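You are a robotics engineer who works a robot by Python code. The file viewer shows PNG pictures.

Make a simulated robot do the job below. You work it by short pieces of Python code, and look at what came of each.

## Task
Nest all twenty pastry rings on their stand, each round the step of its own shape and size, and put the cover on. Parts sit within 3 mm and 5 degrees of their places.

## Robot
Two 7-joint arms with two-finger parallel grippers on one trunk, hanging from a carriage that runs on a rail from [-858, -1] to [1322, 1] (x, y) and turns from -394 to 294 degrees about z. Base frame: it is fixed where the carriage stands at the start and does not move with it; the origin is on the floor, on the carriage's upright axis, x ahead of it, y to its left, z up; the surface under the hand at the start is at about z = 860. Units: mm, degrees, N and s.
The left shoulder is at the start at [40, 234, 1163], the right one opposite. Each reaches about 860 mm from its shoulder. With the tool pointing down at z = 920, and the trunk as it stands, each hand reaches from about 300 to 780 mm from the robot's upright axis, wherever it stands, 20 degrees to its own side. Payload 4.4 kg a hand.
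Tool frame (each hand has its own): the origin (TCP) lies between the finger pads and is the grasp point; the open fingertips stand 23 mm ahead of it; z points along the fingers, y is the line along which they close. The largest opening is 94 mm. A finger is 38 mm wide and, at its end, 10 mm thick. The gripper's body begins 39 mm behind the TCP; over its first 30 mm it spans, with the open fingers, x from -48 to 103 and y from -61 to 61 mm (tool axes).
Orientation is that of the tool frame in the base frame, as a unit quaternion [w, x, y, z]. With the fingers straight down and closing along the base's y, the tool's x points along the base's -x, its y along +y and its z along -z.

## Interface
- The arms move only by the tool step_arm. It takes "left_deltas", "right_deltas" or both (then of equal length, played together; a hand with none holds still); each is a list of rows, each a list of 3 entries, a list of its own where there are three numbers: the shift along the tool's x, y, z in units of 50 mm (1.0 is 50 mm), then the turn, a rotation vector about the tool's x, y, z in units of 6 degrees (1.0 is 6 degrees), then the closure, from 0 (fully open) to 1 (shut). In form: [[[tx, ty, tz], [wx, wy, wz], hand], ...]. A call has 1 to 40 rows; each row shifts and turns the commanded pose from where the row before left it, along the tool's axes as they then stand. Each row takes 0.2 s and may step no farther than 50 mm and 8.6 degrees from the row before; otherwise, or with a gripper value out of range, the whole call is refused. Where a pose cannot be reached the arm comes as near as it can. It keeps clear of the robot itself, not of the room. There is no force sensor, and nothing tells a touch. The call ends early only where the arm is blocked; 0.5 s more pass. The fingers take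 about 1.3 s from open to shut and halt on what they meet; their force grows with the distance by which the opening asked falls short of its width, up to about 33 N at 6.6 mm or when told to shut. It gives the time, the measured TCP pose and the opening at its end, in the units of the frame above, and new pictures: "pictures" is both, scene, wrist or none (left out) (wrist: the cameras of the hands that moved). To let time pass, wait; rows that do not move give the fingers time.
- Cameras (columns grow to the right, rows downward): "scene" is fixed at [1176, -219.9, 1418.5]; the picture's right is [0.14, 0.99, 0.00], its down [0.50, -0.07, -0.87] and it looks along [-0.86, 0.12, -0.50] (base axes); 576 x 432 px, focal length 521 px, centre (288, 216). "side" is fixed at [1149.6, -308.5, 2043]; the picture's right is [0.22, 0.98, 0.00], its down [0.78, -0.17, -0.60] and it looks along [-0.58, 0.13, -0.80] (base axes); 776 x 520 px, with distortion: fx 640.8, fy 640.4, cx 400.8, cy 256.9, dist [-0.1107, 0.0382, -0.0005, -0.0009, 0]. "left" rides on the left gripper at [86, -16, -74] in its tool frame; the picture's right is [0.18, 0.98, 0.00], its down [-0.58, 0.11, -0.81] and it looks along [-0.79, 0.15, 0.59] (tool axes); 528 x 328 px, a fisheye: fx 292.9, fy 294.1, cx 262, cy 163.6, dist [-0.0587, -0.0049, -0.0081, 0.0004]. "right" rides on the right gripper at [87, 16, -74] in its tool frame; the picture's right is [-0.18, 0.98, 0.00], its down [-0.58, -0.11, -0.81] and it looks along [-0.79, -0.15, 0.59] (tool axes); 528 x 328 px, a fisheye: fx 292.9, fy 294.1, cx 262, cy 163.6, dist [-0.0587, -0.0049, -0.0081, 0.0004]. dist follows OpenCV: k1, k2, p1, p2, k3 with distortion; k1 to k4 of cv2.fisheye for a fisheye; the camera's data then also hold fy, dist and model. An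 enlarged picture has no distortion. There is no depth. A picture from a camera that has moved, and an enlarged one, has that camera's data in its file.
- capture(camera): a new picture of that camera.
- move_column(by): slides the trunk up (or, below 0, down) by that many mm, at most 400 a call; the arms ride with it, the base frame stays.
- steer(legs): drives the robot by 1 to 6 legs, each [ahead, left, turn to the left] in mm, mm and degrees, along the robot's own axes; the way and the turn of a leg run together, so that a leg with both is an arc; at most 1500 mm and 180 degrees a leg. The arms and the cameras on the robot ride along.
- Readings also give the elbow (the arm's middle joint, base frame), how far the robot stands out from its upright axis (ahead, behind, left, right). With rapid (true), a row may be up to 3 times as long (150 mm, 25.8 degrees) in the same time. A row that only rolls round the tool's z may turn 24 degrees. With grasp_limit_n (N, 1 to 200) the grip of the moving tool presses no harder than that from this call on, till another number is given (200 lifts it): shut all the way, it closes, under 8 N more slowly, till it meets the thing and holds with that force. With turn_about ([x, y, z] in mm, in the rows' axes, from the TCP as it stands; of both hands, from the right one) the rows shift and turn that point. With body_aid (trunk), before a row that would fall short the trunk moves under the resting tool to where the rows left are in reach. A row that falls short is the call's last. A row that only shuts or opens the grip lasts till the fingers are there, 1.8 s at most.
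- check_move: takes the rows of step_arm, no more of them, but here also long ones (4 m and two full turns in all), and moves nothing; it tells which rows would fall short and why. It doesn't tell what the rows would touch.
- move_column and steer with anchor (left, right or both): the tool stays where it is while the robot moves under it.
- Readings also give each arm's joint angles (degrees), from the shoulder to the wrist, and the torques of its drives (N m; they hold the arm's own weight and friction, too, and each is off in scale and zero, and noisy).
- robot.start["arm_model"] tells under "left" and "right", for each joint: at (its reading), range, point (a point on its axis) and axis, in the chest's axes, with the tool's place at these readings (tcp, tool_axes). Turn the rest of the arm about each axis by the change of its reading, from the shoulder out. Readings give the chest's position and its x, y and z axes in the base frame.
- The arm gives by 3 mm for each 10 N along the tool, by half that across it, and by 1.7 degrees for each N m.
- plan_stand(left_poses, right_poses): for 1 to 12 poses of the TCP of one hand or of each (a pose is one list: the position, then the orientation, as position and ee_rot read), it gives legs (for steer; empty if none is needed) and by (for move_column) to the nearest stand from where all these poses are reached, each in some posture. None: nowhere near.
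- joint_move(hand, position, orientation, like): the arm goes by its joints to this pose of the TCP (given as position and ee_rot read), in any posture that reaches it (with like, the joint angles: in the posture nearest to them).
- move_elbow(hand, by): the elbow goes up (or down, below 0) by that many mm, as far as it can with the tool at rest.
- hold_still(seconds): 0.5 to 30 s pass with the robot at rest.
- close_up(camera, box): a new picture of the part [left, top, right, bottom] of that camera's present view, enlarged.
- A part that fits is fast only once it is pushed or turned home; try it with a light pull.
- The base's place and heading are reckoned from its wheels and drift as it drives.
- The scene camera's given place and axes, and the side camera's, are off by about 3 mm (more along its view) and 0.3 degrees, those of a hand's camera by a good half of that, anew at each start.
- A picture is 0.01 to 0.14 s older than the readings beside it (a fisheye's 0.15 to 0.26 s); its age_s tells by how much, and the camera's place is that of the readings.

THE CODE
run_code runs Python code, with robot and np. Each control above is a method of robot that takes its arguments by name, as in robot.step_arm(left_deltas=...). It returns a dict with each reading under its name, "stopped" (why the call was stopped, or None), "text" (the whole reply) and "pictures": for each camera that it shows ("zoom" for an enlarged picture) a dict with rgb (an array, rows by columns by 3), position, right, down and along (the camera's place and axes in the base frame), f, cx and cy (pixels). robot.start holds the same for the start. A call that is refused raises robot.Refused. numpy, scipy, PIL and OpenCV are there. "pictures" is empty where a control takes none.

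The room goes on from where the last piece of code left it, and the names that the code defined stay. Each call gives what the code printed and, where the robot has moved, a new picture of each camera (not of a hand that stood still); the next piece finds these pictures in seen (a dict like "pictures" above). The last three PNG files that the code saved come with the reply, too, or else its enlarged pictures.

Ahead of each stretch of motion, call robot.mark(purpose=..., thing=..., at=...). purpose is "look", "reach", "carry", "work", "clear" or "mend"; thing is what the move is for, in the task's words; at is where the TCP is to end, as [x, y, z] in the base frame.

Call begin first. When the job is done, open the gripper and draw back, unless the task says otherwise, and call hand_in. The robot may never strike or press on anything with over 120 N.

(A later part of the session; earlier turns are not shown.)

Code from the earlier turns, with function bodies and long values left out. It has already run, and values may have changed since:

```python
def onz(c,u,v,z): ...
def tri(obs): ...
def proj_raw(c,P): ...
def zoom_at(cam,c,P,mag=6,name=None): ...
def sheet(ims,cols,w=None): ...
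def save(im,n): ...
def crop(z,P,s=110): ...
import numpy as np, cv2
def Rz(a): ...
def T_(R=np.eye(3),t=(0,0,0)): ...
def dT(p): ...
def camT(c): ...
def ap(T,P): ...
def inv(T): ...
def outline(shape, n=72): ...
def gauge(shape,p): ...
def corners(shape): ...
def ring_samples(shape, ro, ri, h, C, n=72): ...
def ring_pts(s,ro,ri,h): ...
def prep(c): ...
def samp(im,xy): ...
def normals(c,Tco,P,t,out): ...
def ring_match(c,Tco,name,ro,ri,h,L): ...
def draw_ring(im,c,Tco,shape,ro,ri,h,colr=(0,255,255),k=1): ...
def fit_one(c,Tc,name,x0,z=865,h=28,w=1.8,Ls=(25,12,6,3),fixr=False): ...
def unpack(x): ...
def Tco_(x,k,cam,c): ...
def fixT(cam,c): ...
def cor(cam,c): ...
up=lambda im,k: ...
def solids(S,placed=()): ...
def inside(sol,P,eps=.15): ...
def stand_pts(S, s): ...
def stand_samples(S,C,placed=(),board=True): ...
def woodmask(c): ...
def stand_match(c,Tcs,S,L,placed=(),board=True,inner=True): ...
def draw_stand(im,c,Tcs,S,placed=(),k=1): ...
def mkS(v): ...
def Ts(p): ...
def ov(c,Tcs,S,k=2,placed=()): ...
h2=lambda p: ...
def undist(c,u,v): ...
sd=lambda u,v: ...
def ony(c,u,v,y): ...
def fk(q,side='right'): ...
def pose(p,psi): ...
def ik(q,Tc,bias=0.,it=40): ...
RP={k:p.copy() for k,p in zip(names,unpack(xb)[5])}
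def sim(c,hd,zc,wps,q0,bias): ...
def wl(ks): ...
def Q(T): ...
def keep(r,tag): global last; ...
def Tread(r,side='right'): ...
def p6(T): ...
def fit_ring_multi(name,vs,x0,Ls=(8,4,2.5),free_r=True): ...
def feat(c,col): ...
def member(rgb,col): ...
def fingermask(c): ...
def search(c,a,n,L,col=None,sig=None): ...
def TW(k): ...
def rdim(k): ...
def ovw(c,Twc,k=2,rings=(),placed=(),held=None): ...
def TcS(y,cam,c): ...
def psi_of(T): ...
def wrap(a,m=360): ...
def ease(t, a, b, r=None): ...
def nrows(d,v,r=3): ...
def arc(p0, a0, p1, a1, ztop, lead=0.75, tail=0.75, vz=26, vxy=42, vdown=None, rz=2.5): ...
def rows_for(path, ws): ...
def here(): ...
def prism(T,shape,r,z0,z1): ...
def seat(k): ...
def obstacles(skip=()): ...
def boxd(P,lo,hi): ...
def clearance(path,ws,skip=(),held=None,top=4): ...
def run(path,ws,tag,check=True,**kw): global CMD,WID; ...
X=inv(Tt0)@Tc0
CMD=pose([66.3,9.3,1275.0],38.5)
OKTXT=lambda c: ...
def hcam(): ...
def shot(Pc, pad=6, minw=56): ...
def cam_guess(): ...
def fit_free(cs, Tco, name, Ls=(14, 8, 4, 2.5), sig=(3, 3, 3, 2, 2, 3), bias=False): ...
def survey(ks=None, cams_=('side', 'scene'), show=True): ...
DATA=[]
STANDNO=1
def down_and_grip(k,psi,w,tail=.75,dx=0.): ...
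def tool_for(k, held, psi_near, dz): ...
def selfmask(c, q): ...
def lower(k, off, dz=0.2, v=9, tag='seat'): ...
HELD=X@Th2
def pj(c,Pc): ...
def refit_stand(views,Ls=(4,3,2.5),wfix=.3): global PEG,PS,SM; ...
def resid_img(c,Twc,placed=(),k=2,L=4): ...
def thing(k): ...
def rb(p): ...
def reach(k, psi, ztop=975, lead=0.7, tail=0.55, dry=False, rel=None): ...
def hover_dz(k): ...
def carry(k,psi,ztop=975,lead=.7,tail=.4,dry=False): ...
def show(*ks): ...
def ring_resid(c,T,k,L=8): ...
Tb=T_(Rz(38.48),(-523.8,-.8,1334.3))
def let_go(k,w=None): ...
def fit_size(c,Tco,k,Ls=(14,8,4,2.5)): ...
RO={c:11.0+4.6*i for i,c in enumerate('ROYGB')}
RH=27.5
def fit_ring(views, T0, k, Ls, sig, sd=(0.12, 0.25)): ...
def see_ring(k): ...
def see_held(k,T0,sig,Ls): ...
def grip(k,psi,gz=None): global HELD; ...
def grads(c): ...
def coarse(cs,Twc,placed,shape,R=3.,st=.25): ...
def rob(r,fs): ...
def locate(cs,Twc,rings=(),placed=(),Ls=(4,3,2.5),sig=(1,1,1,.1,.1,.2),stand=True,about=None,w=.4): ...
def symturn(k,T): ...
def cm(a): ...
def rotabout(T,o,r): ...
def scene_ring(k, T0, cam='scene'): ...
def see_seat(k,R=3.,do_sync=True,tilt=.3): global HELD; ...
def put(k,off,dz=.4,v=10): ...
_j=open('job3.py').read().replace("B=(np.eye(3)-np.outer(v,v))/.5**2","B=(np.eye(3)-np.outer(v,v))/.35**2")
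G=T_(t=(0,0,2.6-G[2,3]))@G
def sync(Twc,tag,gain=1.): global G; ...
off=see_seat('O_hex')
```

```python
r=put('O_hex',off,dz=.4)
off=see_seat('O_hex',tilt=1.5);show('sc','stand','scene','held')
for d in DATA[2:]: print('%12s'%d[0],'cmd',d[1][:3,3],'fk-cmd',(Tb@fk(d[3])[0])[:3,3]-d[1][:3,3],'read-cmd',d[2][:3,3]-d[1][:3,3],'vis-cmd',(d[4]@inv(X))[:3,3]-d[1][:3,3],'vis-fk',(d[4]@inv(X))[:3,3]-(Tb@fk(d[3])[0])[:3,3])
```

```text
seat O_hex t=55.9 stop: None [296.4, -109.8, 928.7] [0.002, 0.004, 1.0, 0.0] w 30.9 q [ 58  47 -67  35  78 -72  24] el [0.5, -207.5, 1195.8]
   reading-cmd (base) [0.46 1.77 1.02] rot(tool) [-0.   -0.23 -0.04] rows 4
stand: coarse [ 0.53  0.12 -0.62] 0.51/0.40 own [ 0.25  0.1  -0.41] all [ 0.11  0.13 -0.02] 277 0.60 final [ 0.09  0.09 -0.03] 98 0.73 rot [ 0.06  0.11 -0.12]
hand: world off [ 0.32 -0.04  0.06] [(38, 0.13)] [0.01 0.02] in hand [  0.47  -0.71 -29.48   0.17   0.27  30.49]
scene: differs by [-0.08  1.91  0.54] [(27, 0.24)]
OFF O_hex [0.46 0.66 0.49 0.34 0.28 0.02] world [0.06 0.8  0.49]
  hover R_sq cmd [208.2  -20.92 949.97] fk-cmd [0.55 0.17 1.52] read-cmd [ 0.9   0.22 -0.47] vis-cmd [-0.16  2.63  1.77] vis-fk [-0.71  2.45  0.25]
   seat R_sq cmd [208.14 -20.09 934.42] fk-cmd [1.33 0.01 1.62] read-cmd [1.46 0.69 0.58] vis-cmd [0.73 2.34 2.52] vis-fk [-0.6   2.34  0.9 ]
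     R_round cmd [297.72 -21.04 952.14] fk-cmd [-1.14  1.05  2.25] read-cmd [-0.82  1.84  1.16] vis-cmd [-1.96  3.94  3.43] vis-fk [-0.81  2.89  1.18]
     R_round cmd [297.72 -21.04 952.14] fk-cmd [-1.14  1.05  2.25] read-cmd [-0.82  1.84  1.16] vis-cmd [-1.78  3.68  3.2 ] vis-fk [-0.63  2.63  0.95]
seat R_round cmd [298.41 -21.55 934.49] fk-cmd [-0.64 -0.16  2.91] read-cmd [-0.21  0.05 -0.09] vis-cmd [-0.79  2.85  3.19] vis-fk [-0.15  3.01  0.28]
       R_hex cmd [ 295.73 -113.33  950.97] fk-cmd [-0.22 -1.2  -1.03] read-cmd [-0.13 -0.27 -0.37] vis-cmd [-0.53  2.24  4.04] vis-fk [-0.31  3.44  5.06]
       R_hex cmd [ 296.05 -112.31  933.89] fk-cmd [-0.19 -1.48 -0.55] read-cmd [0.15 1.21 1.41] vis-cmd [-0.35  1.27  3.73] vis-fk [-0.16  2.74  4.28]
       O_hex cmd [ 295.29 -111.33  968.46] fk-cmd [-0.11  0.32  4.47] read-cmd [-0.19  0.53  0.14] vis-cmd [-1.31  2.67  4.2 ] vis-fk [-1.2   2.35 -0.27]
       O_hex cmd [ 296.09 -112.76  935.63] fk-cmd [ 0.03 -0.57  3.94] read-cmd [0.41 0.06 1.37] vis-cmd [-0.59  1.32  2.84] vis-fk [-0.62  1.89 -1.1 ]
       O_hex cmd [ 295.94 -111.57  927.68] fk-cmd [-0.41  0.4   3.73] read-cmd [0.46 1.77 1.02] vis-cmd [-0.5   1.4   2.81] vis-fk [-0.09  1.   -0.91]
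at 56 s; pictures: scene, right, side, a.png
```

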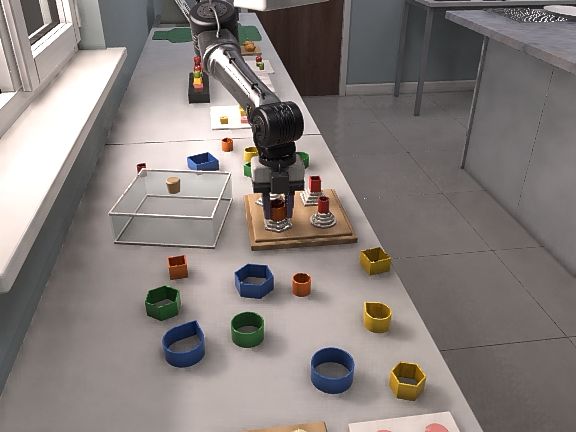

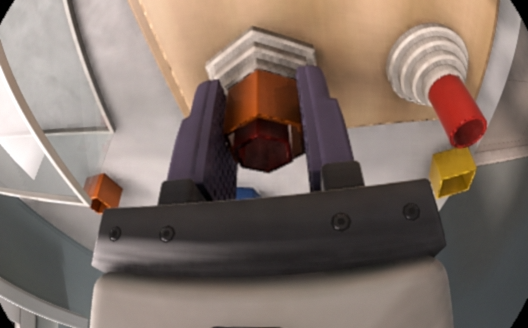

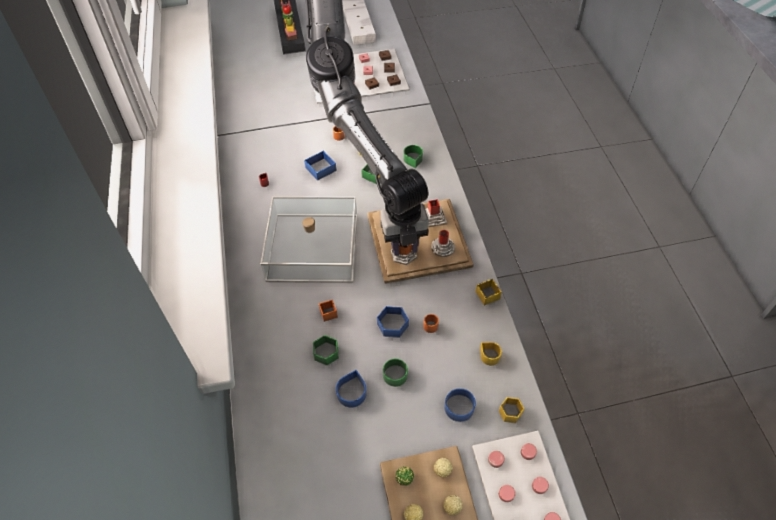

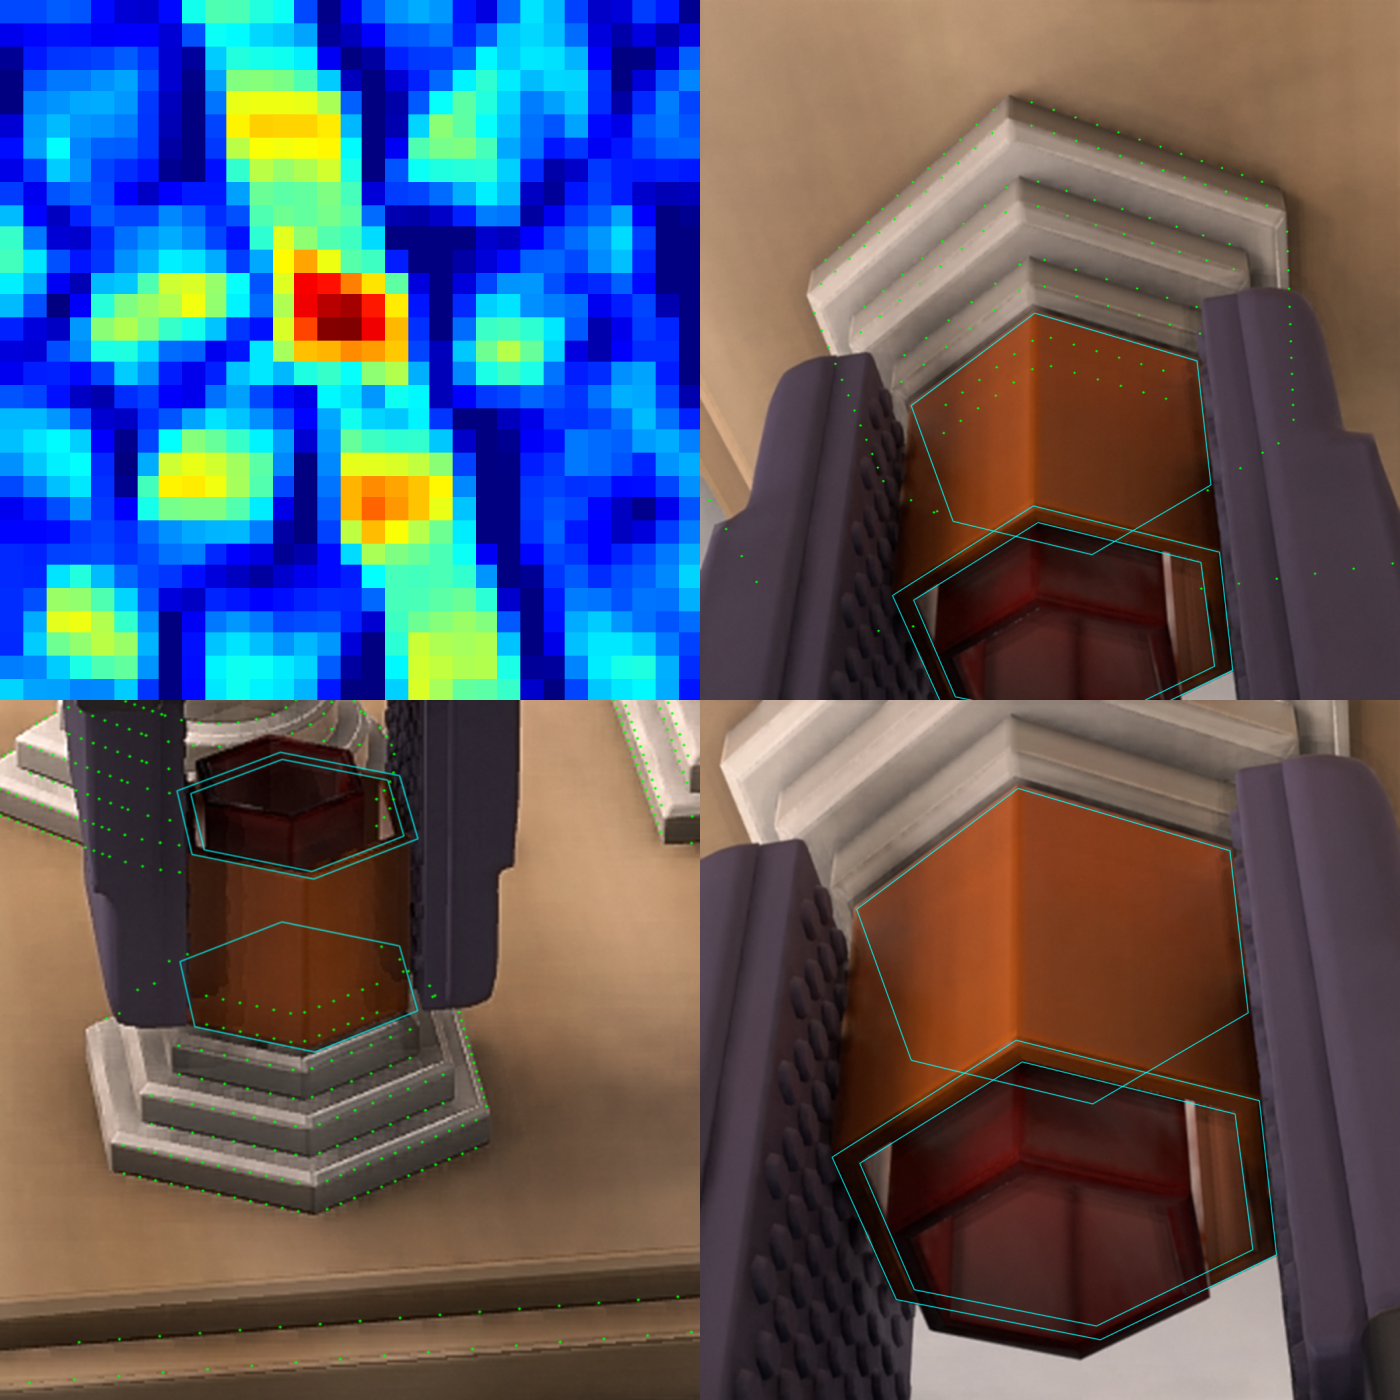

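```python
let_go('O_hex',w=2*RO['O']+13)
r=reach('R_drop',RP['R_drop'][2]-180,ztop=992,lead=.75,tail=.6)
see_ring('R_drop');show('see')
```

```text
open O_hex t=56.7 stop: None [295.5, -109.9, 928.2] [0.002, 0.004, 1.0, 0.0] w 44.1 q [ 58  47 -67  35  78 -72  25] el [-0.7, -207.7, 1193.9]
   reading-cmd (base) [-0.44  1.67  0.52] rot(tool) [-0.   -0.23 -0.04] rows 1
clear [('O_hex', (5.8, 'tip', 2.0)), ('sill', (6.7, 'wrist', 20.0)), ('peg_hex', (8.8, 'tip', 0.5)), ('R_hex', (10.4, 'tip', 0.5))] 21
reach R_drop t=61.1 stop: None [-14.6, -403.6, 922.8] [0.002, 0.312, 0.95, 0.002] w 38.8 q [ 30 103 -96 104  87 -25  77] el [-137.9, -472.2, 1379.9]
   reading-cmd (base) [ 1.06 -0.06  0.94] rot(tool) [-0.29 -0.15 -0.26] rows 21
see R_drop [(50, 0.25)] off(world) [-0.39  1.52 -0.05] yaw -0.1 size [-0.01 -0.  ]
at 61 s; pictures: scene, right, side, a.png
```

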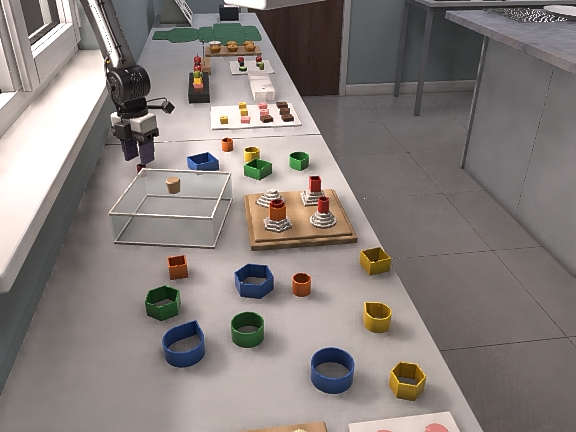

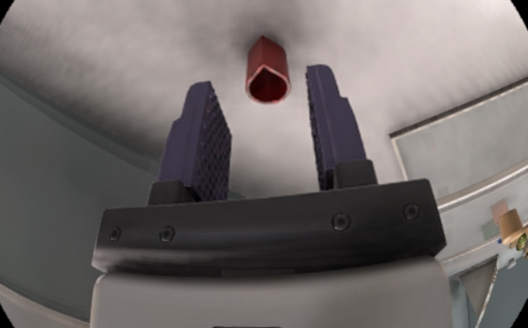

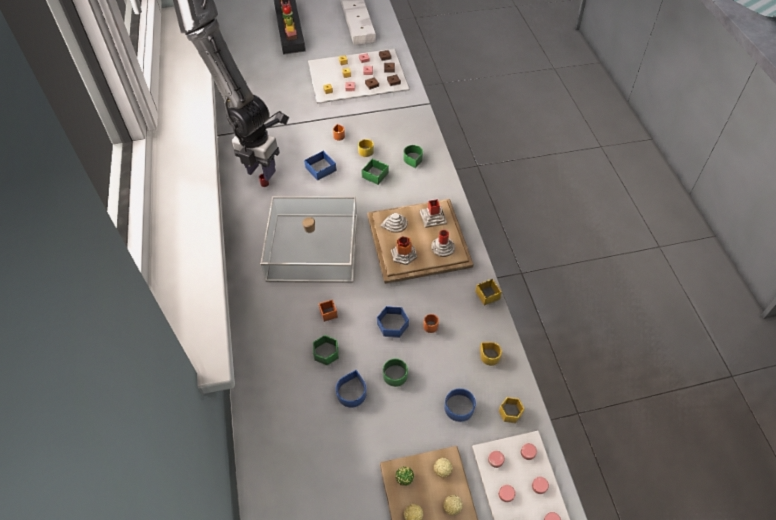

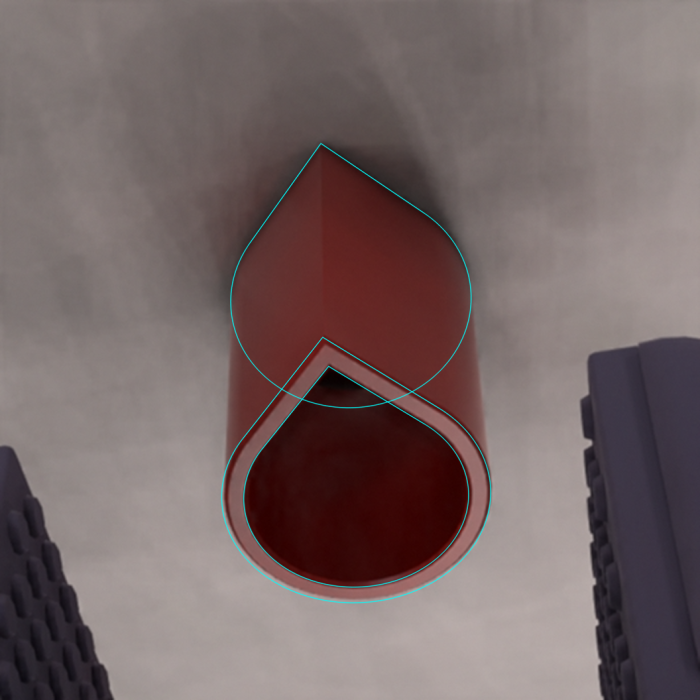

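```python
_m=open('mot.py').read().replace("'wrist':boxd(qa,(-60,0,-220),(60,60,-110))}","'wrist':np.hypot(np.maximum(np.hypot(q[:,0],q[:,1])-64,0),np.maximum(q[:,2]+110,0))}");open('mot.py','w').write(_m);exec(_m)
def hover_dz(k): return 12. if k[0]=='R' else 6+RH+7
def carry(k,psi,ztop=None,lead=.7,tail=.65,dry=False,settle=1):
    p0,a0=here();dz=hover_dz(k) if k[0]=='R' else 6*'ROYGB'.index(k[0])+RH+7;p1,a1=tool_for(k,HELD,psi,dz)
    ztop=ztop or max(978,p1[2]+20)
    path=arc(p0,a0,p1,a1,ztop,lead=lead,tail=tail);path=np.r_[path,np.repeat(path[-1:],settle,0)];w=2*RO[k[0]]
    cl=clearance(path,np.full(len(path),w),skip=(k,),held=(k,HELD));print('clear',cl,len(path))
    if dry: return path
    assert cl[0][1][0]>4
    robot.mark(purpose='carry',thing=thing(k),at=rb(p1-[0,0,dz]))
    return run(path,np.zeros(len(path)),'carry '+k)
grip('R_drop',RP['R_drop'][2]-180)
r=carry('R_drop',90,lead=.6,settle=2)
off=see_seat('R_drop',R=4);show('sc','stand','scene','held')
```

```text
clear [('R_drop', (7.8, 'tip', 2.5)), ('sill', (18.9, 'rail', 0.5)), ('B_sq', (45.6, 'cam', 5.0))]
grip R_drop t=64.0 stop: None [-16.8, -402.0, 889.4] [0.002, 0.315, 0.949, 0.001] w 21.8 q [ 29  98 -97 100  84 -22  80] el [-126.4, -460.1, 1354.8]
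   reading-cmd (base) [-1.16 -0.55  0.59] rot(tool) [-0.18 -0.18 -0.01] rows 6
held R_drop [(39, 0.21)] [   0.94   -0.58  -30.13    0.     -0.01 -179.93] size [-0.04 -0.08]
clear [('peg_drop', (6.0, 'ring', 24.0)), ('cover', (17.4, 'ring', 16.5)), ('sill', (20.4, 'rail', 0.5)), ('board', (45.8, 'ring', 26.0))] 26
carry R_drop t=69.3 stop: None [203.2, -109.6, 946.8] [-0.001, 0.708, -0.706, 0.002] w 21.8 q [ 51  64 -70  75  78 -71 -42] el [-26.5, -317.8, 1221.4]
   reading-cmd (base) [0.05 1.8  0.53] rot(tool) [ 0.24  0.08 -0.06] rows 26
stand: coarse [-1.94  1.66  0.95] 0.52/0.33 own [-1.99  1.84  0.51] all [-2.17  1.98  0.41] 468 0.69 final [-2.18  1.98  0.37] 192 0.50 rot [-0.15 -0.24  0.04]
hand: world off [-2.    2.1  12.19] [(59, 0.12)] [-0.05 -0.09] in hand [   1.14   -0.63  -30.31    0.02   -0.01 -179.86]
scene: differs by [ 0.04 -0.01 -0.08] [(8, 0.04)]
OFF R_drop [-2.11 -1.99 12.19  0.24 -0.14  0.11] world [-2.    2.1  12.19]
at 69 s; pictures: scene, right, side, a.png
```

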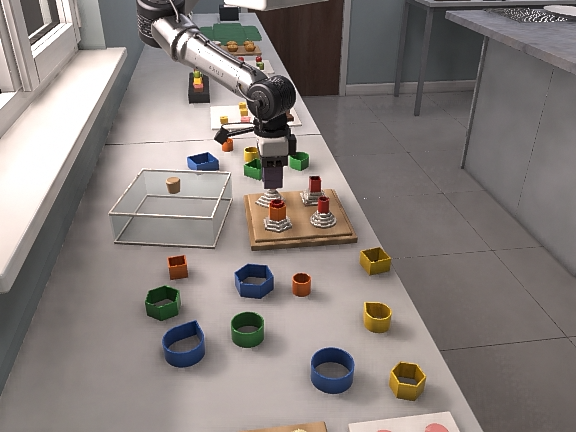

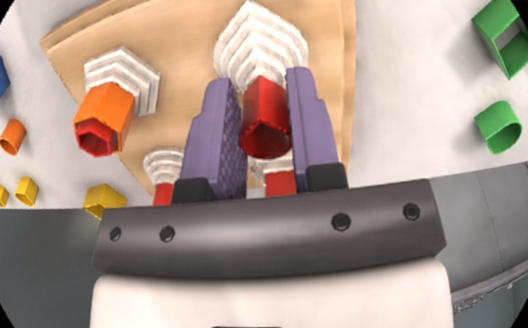

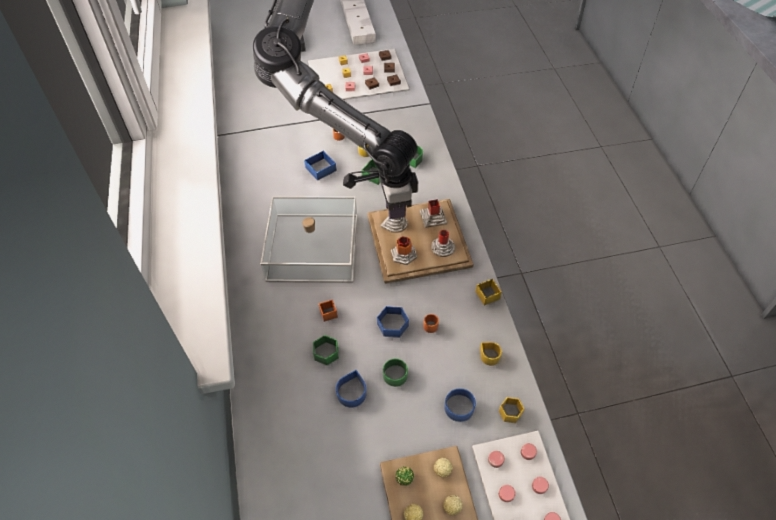

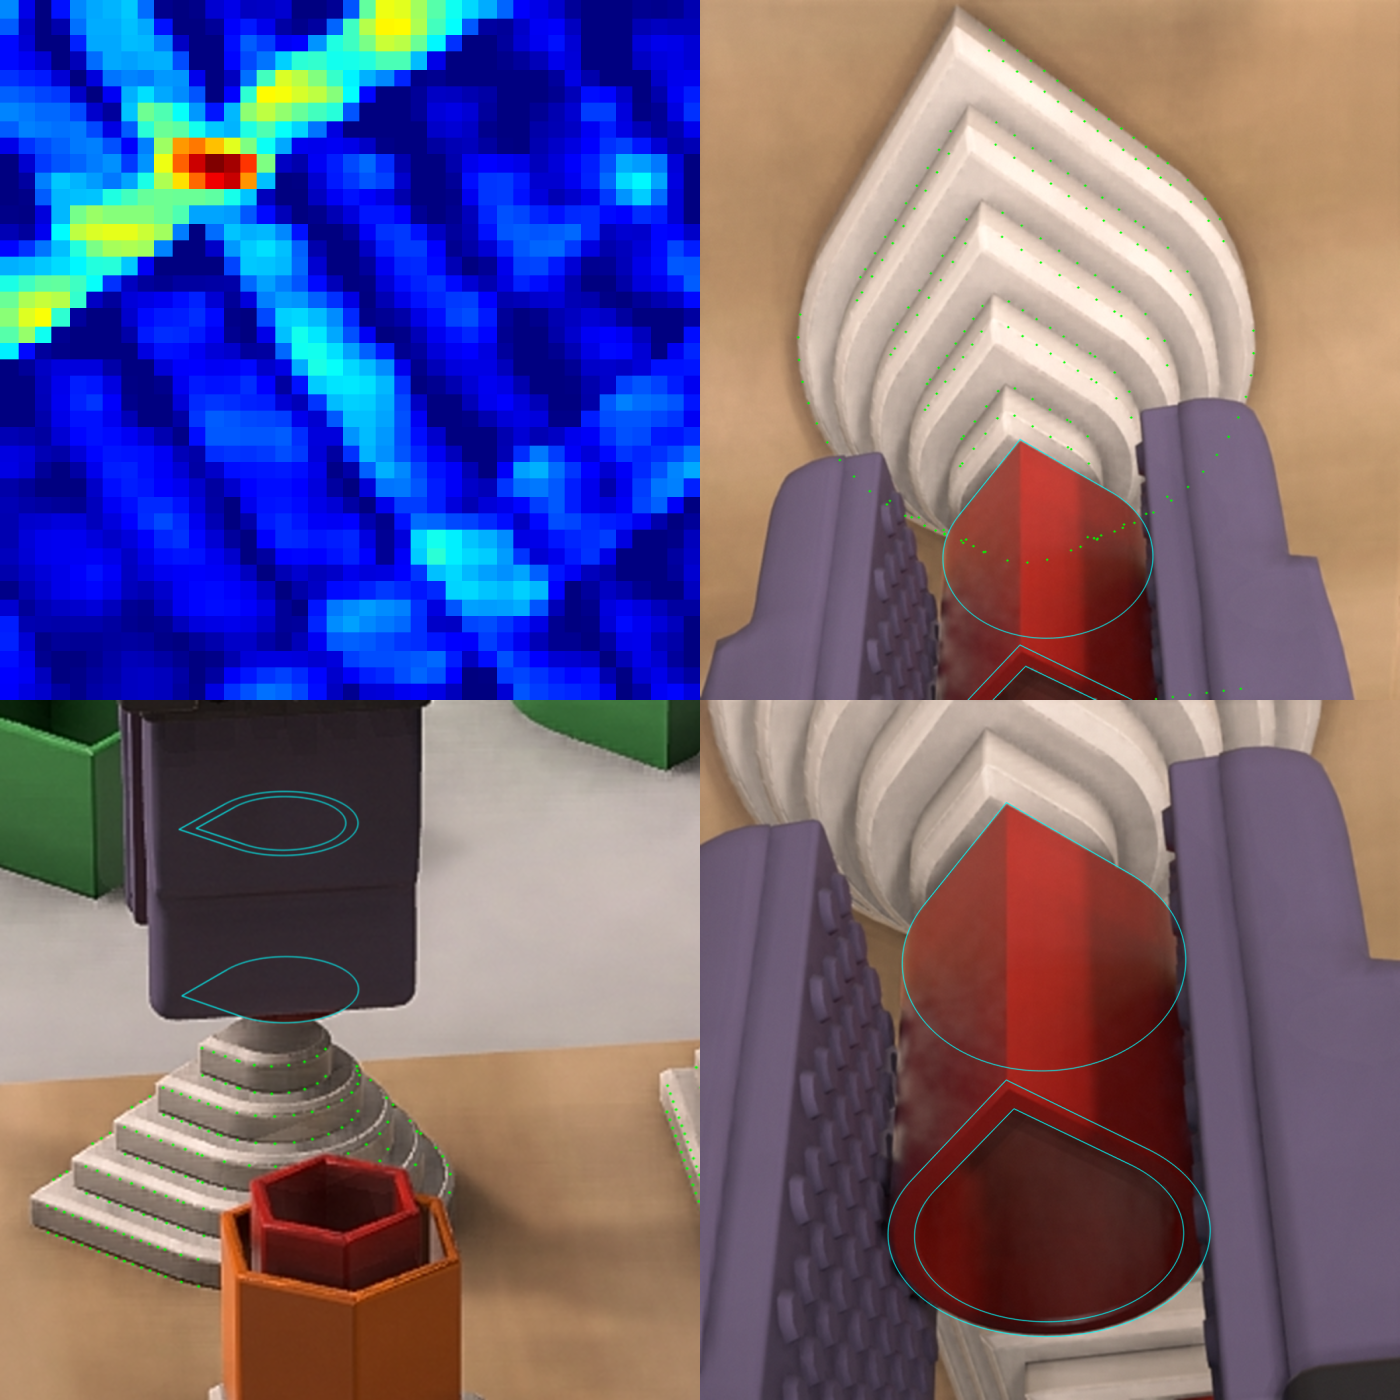

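```python
_j=open('job3.py').read().replace("q[0][1]<.6 and np.linalg.norm(ds)<2.5","q[0][1]<.5 and np.linalg.norm(ds)<1.5");open('job3.py','w').write(_j);exec(_j)
def finish(k,off,mid=8.6):
    r=put(k,off,dz=mid,v=13)
    off=see_seat(k,R=2.4)
    assert np.hypot(*off[:2])<2.2 and abs(off[2]-mid)<2.2,'not centred'
    r=put(k,off,dz=.3)
    off=see_seat(k,R=1.6,tilt=1.5)
    assert off[2]<2.5 and np.hypot(*off[:2])<1.8,'not seated'
    return off
off=finish('R_drop',off);show('sc','stand','scene','held')
```

```text
seat R_drop t=70.0 stop: None [205.0, -114.2, 942.9] [0.001, 0.707, -0.707, 0.001] w 21.8 q [ 51  64 -70  74  78 -70 -42] el [-27.0, -317.0, 1219.2]
   reading-cmd (base) [-0.15 -0.7   0.22] rot(tool) [ 0.    0.16 -0.01] rows 3
stand: coarse [-0.72 -0.68  0.42] 0.55/0.35 own [-0.95 -0.83  0.47] all [-1.07 -0.6   0.33] 464 0.63 final [-1.08 -0.6   0.3 ] 209 0.44 rot [-0.23 -0.19  0.06]
hand: world off [-1.1  -0.51  8.76] [(59, 0.14)] [-0.04 -0.07] in hand [   1.28   -0.63  -30.45    0.03   -0.   -179.8 ]
scene: differs by [ 0.28 -0.03 -0.55] [(8, 0.07)]
OFF R_drop [ 0.5  -1.1   8.76  0.2  -0.22  0.1 ] world [-1.1  -0.51  8.76]
seat R_drop t=71.5 stop: None [207.2, -111.5, 935.4] [0.001, 0.707, -0.707, 0.001] w 21.8 q [ 50  63 -70  73  78 -70 -43] el [-23.2, -312.3, 1215.2]
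   reading-cmd (base) [0.95 1.49 1.18] rot(tool) [ 0.    0.16 -0.11] rows 4
stand: coarse [1.05 0.13 1.23] 0.53/0.35 own [0.94 0.22 0.94] all [0.94 0.62 0.39] 424 0.55 final [0.93 0.61 0.4 ] 189 0.44 rot [-0.23 -0.07  0.15]
hand: world off [0.71 0.45 0.67] [(61, 0.26)] [0.01 0.03] in hand [   1.12   -0.47  -30.48   -0.02    0.38 -179.98]
scene: differs by [ 0.15  0.08 -0.26] [(8, 0.28)]
OFF R_drop [-0.45  0.71  0.67 -0.17 -0.24 -0.06] world [0.71 0.45 0.67]
at 72 s; pictures: scene, right, side, a.png
```

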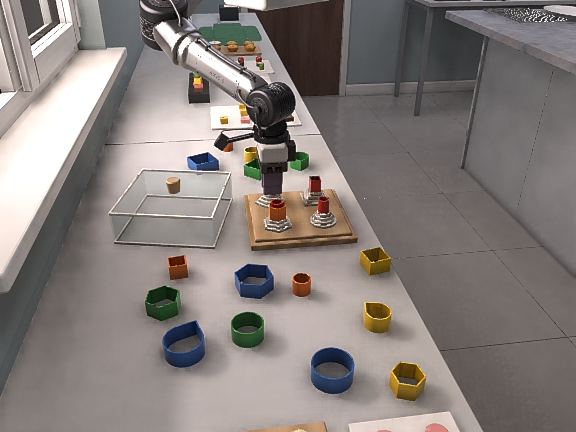

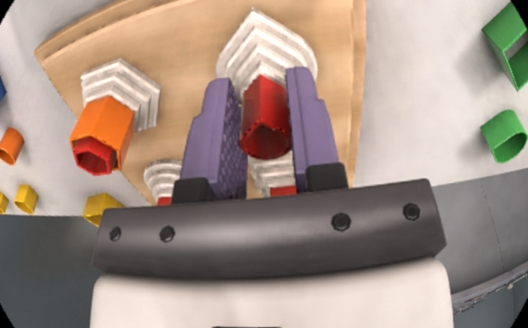

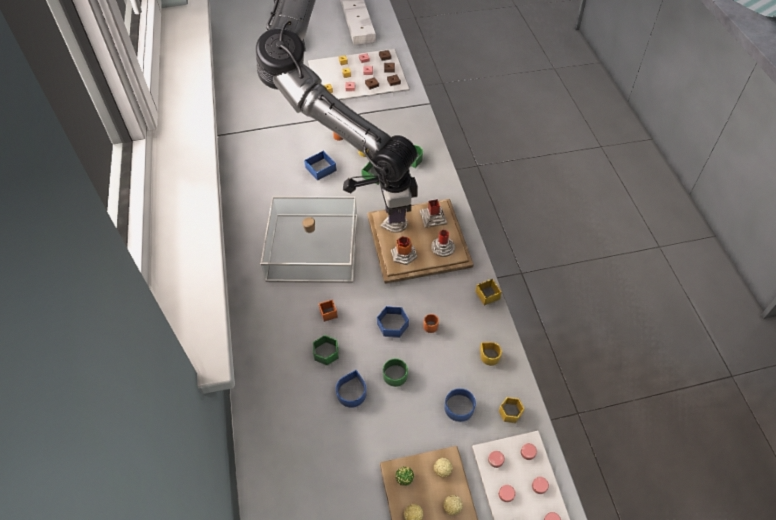

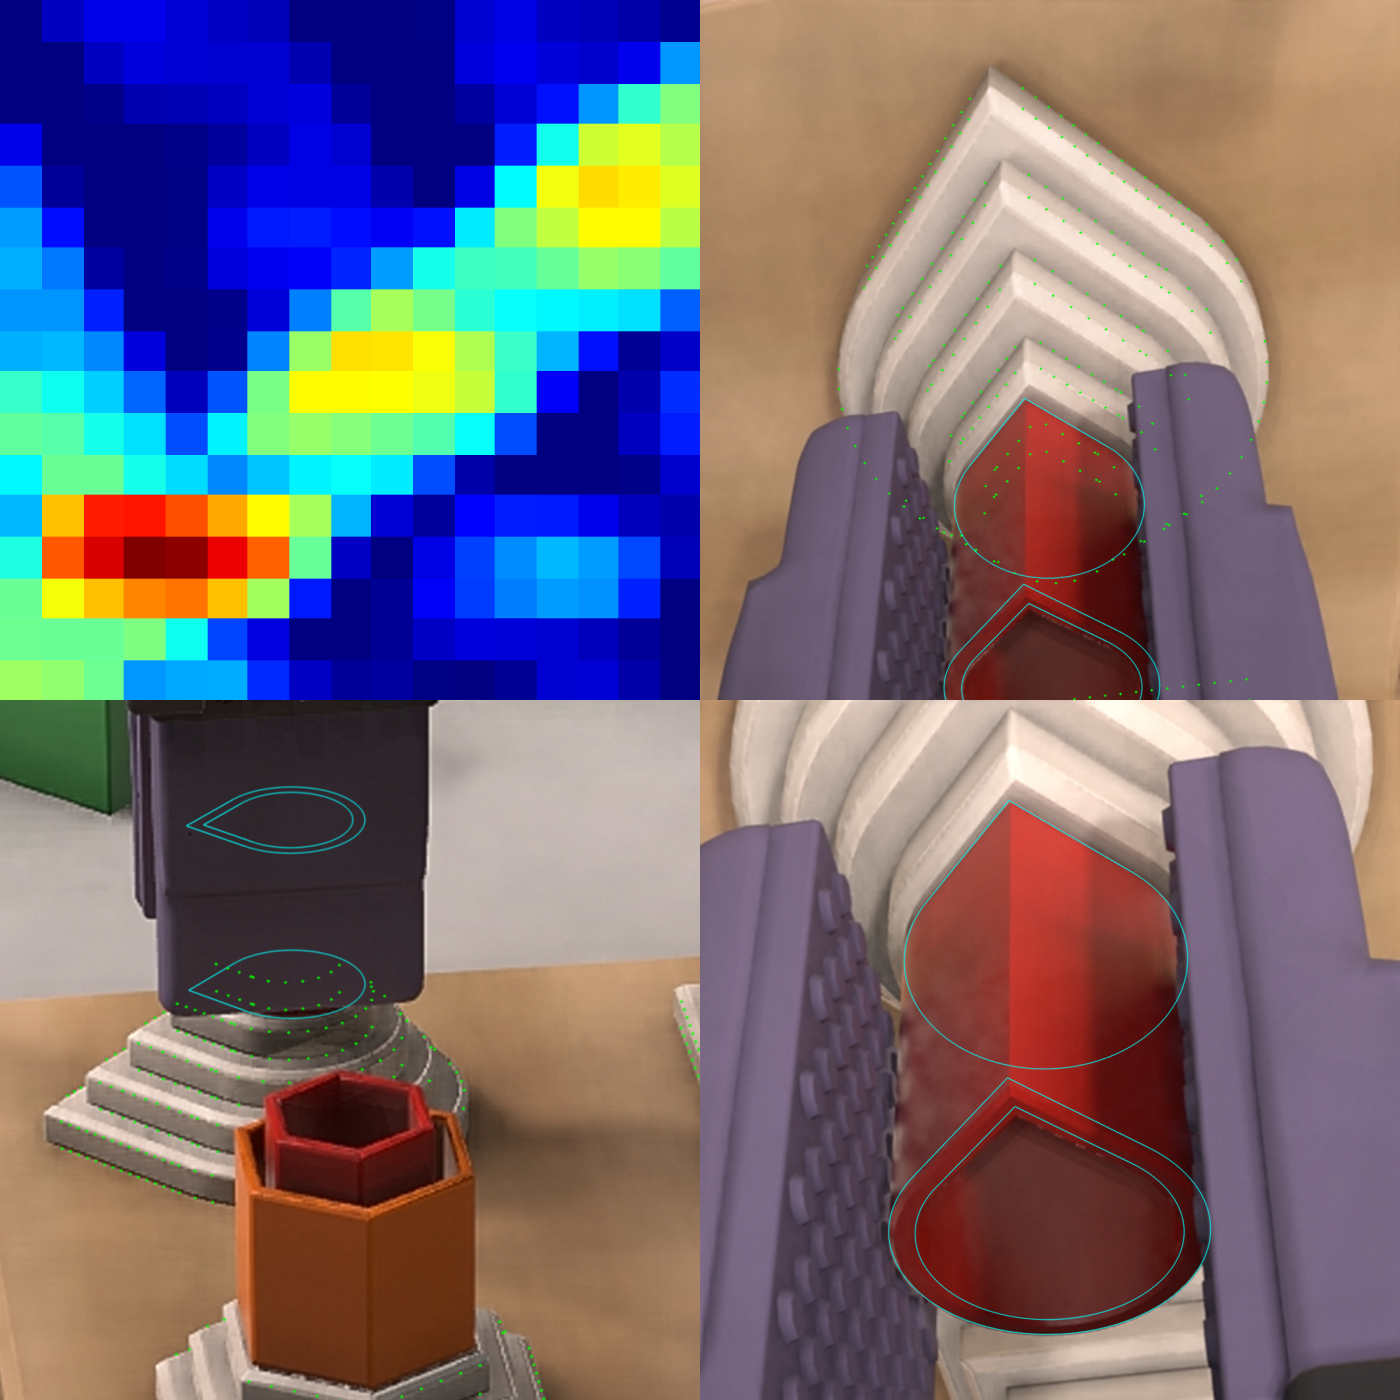

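```python
def finish(k,off,mid=8.6):
    r=put(k,off,dz=mid,v=13)
    off=see_seat(k,R=2.4)
    assert np.hypot(*off[:2])<2.4 and abs(off[2]-mid)<2.4,'not centred'
    o=off.copy();o[:2]*=.6;o[2]=mid+(off[2]-mid)*.7;o[5]*=.6
    r=put(k,o,dz=.2)
    off=see_seat(k,R=2,tilt=1.5)
    assert off[2]<2.5 and np.hypot(*off[:2])<1.8,'not seated'
    return off
def fetch(k,pg,pp,rz=980,rl=.75,rt=.6,cl=.65,gz=None):
    reach(k,pg,ztop=rz,lead=rl,tail=rt);see_ring(k)
    if k[2:]=='drop': pg=pg+wrap(RP[k][2]-180+(pp-90)-pg)
    grip(k,pg,gz);carry(k,pp,lead=cl)
    return see_seat(k,R=4)
let_go('R_drop',w=2*RO['O']+17)
off=fetch('O_drop',2.4,90);show('see','stand','scene','held')
```

```text
open R_drop t=72.5 stop: None [207.2, -111.6, 935.4] [0.001, 0.707, -0.707, 0.001] w 47.7 q [ 50  63 -70  73  78 -70 -43] el [-23.2, -312.3, 1215.2]
   reading-cmd (base) [0.95 1.39 1.18] rot(tool) [ 0.    0.16 -0.11] rows 1
clear [('R_drop', (12.9, 'tip', 1.5)), ('peg_drop', (14.8, 'tip', 0.5)), ('O_drop', (15.1, 'tip', 19.0)), ('O_hex', (36.0, 'finger', 0.5))] 20
reach O_drop t=76.6 stop: None [-144.2, -193.1, 920.9] [-0.001, -0.021, 1.0, -0.002] w 47.7 q [ 22  88 -83 136  37 -54 102] el [-99.3, -439.2, 1291.7]
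   reading-cmd (base) [ 0.38 -0.86  0.11] rot(tool) [ 0.23  0.12 -0.21] rows 20
see O_drop [(82, 0.32)] off(world) [-1.17  0.55 -0.39] yaw -3.0 size [-0.01 -0.04]
clear [('O_drop', (7.8, 'tip', 2.5)), ('Y_round', (37.7, 'finger', 5.0)), ('B_sq', (54.9, 'finger', 4.0))]
grip O_drop t=79.7 stop: None [-146.5, -191.7, 887.5] [0.0, 0.005, 1.0, 0.0] w 31.1 q [ 20  84 -84 131  34 -53 106] el [-93.2, -430.3, 1269.1]
   reading-cmd (base) [-0.76 -0.71  0.09] rot(tool) [ 0.    0.   -0.31] rows 6
held O_drop [(58, 0.64)] [ -0.32  -0.6  -29.53  -0.     0.01 179.93] size [0.06 0.11]
clear [('R_drop', (7.0, 'ring', 20.0)), ('peg_drop', (28.5, 'ring', 20.0)), ('Y_round', (41.2, 'finger', 0.5)), ('cover', (50.9, 'ring', 15.0))] 21
carry O_drop t=84.1 stop: None [206.6, -112.7, 966.9] [-0.001, 0.71, -0.705, 0.001] w 31.1 q [ 50  65 -66  76  77 -74 -43] el [-24.9, -320.8, 1224.9]
   reading-cmd (base) [ 1.15 -0.56 -0.2 ] rot(tool) [ 0.16  0.   -0.29] rows 21
stand: coarse [ 1.75 -0.4  -1.01] 0.59/0.32 own [ 1.51 -0.44 -0.9 ] all [ 1.28 -0.52 -0.42] 393 0.49 final [ 1.28 -0.53 -0.45] 161 0.34 rot [-0.13 -0.2   0.15]
hand: world off [ 1.4  -0.6  40.44] [(66, 0.85)] [0.05 0.1 ] in hand [  -0.32   -0.62  -29.15    0.02    0.04 -179.97]
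scene: differs by [-0.22 -0.59  0.31] [(6, 0.19)]
OFF O_drop [ 0.6   1.4  40.44  0.17 -0.12  0.25] world [ 1.4  -0.6  40.44]
at 84 s; pictures: scene, right, side, a.png
```

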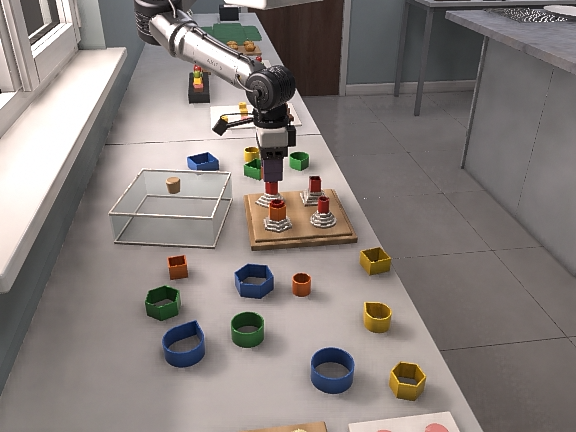

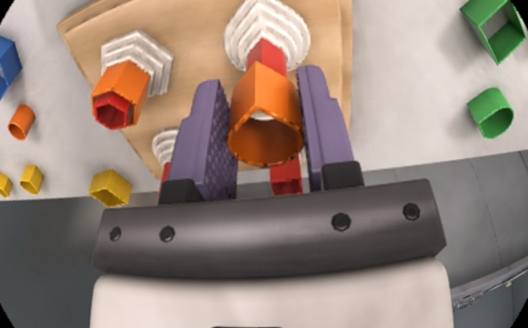

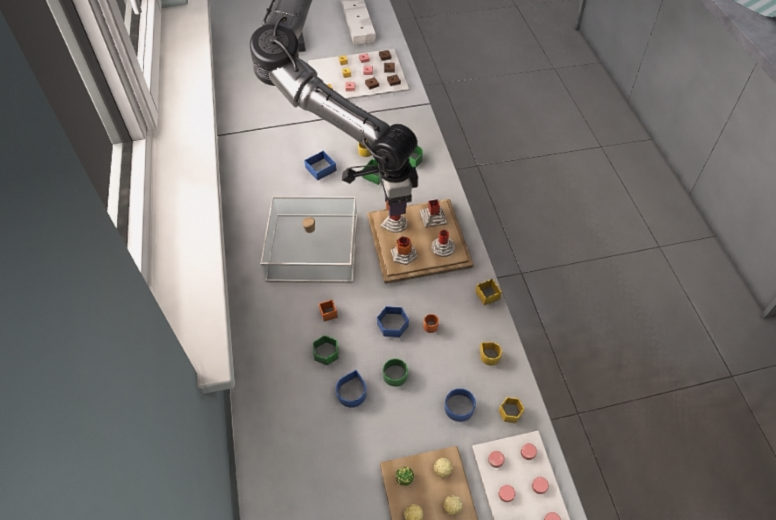

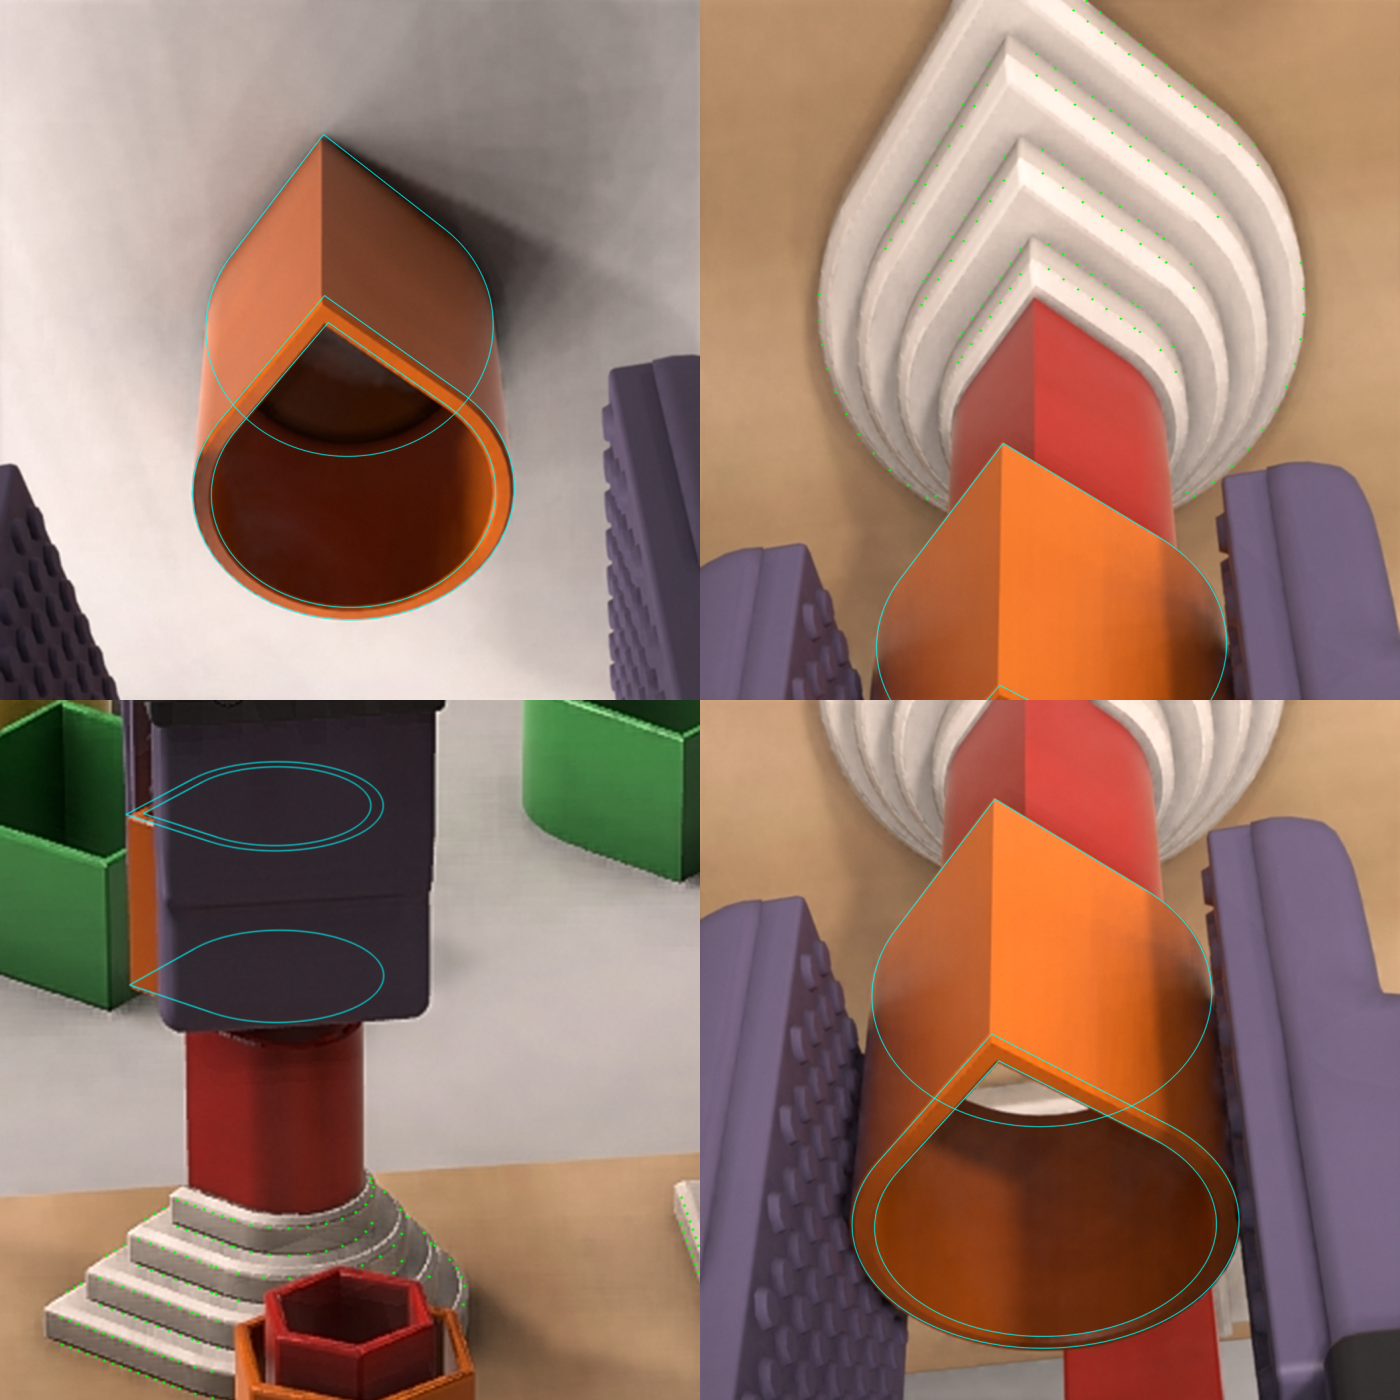

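```python
off=finish('O_drop',off);show('sc','stand','scene','held')
```

```text
seat O_drop t=85.7 stop: None [205.4, -110.7, 934.6] [0.0, -0.706, 0.708, -0.001] w 31.1 q [ 48  63 -66  72  76 -71 -43] el [-25.3, -312.3, 1213.8]
   reading-cmd (base) [ 1.35  0.83 -0.66] rot(tool) [0.08 0.08 0.03] rows 6
stand: coarse [ 0.06 -0.82 -0.6 ] 0.54/0.37 own [-0.02 -0.98 -0.46] all [ 0.   -0.77 -0.6 ] 385 0.55 final [ 0.   -0.78 -0.61] 170 0.40 rot [-0.24 -0.   -0.1 ]
hand: world off [-0.09 -0.99  8.21] [(75, 0.24)] [0.03 0.08] in hand [  -0.48   -0.63  -28.93    0.07    0.   -179.89]
scene: differs by [-0.27 -0.03  0.5 ] [(6, 0.13)]
OFF O_drop [ 0.99 -0.09  8.21  0.   -0.19 -0.09] world [-0.09 -0.99  8.21]
seat O_drop t=86.5 stop: None [205.2, -109.9, 927.3] [0.0, -0.706, 0.708, -0.001] w 31.1 q [ 48  62 -67  72  76 -70 -43] el [-23.3, -308.5, 1209.3]
   reading-cmd (base) [1.1  1.04 0.17] rot(tool) [0.08 0.08 0.08] rows 4
stand: coarse [-0.48  0.67  1.51] 0.52/0.35 own [-0.6   0.6   1.57] all [-0.57  0.77  1.45] 354 0.52 final [-0.57  0.77  1.45] 156 0.37 rot [-0.23  0.01 -0.04]
hand: world off [-0.66  0.31  1.63] [(62, 0.2)] [0.02 0.04] in hand [  -0.55   -0.59  -28.84   -0.14    0.28 -179.74]
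scene: differs by [ 0.35 -0.44 -0.76] [(6, 0.18)]
OFF O_drop [-0.31 -0.66  1.63 -0.2  -0.32  0.12] world [-0.66  0.31  1.63]
at 87 s; pictures: scene, right, side, a.png
```

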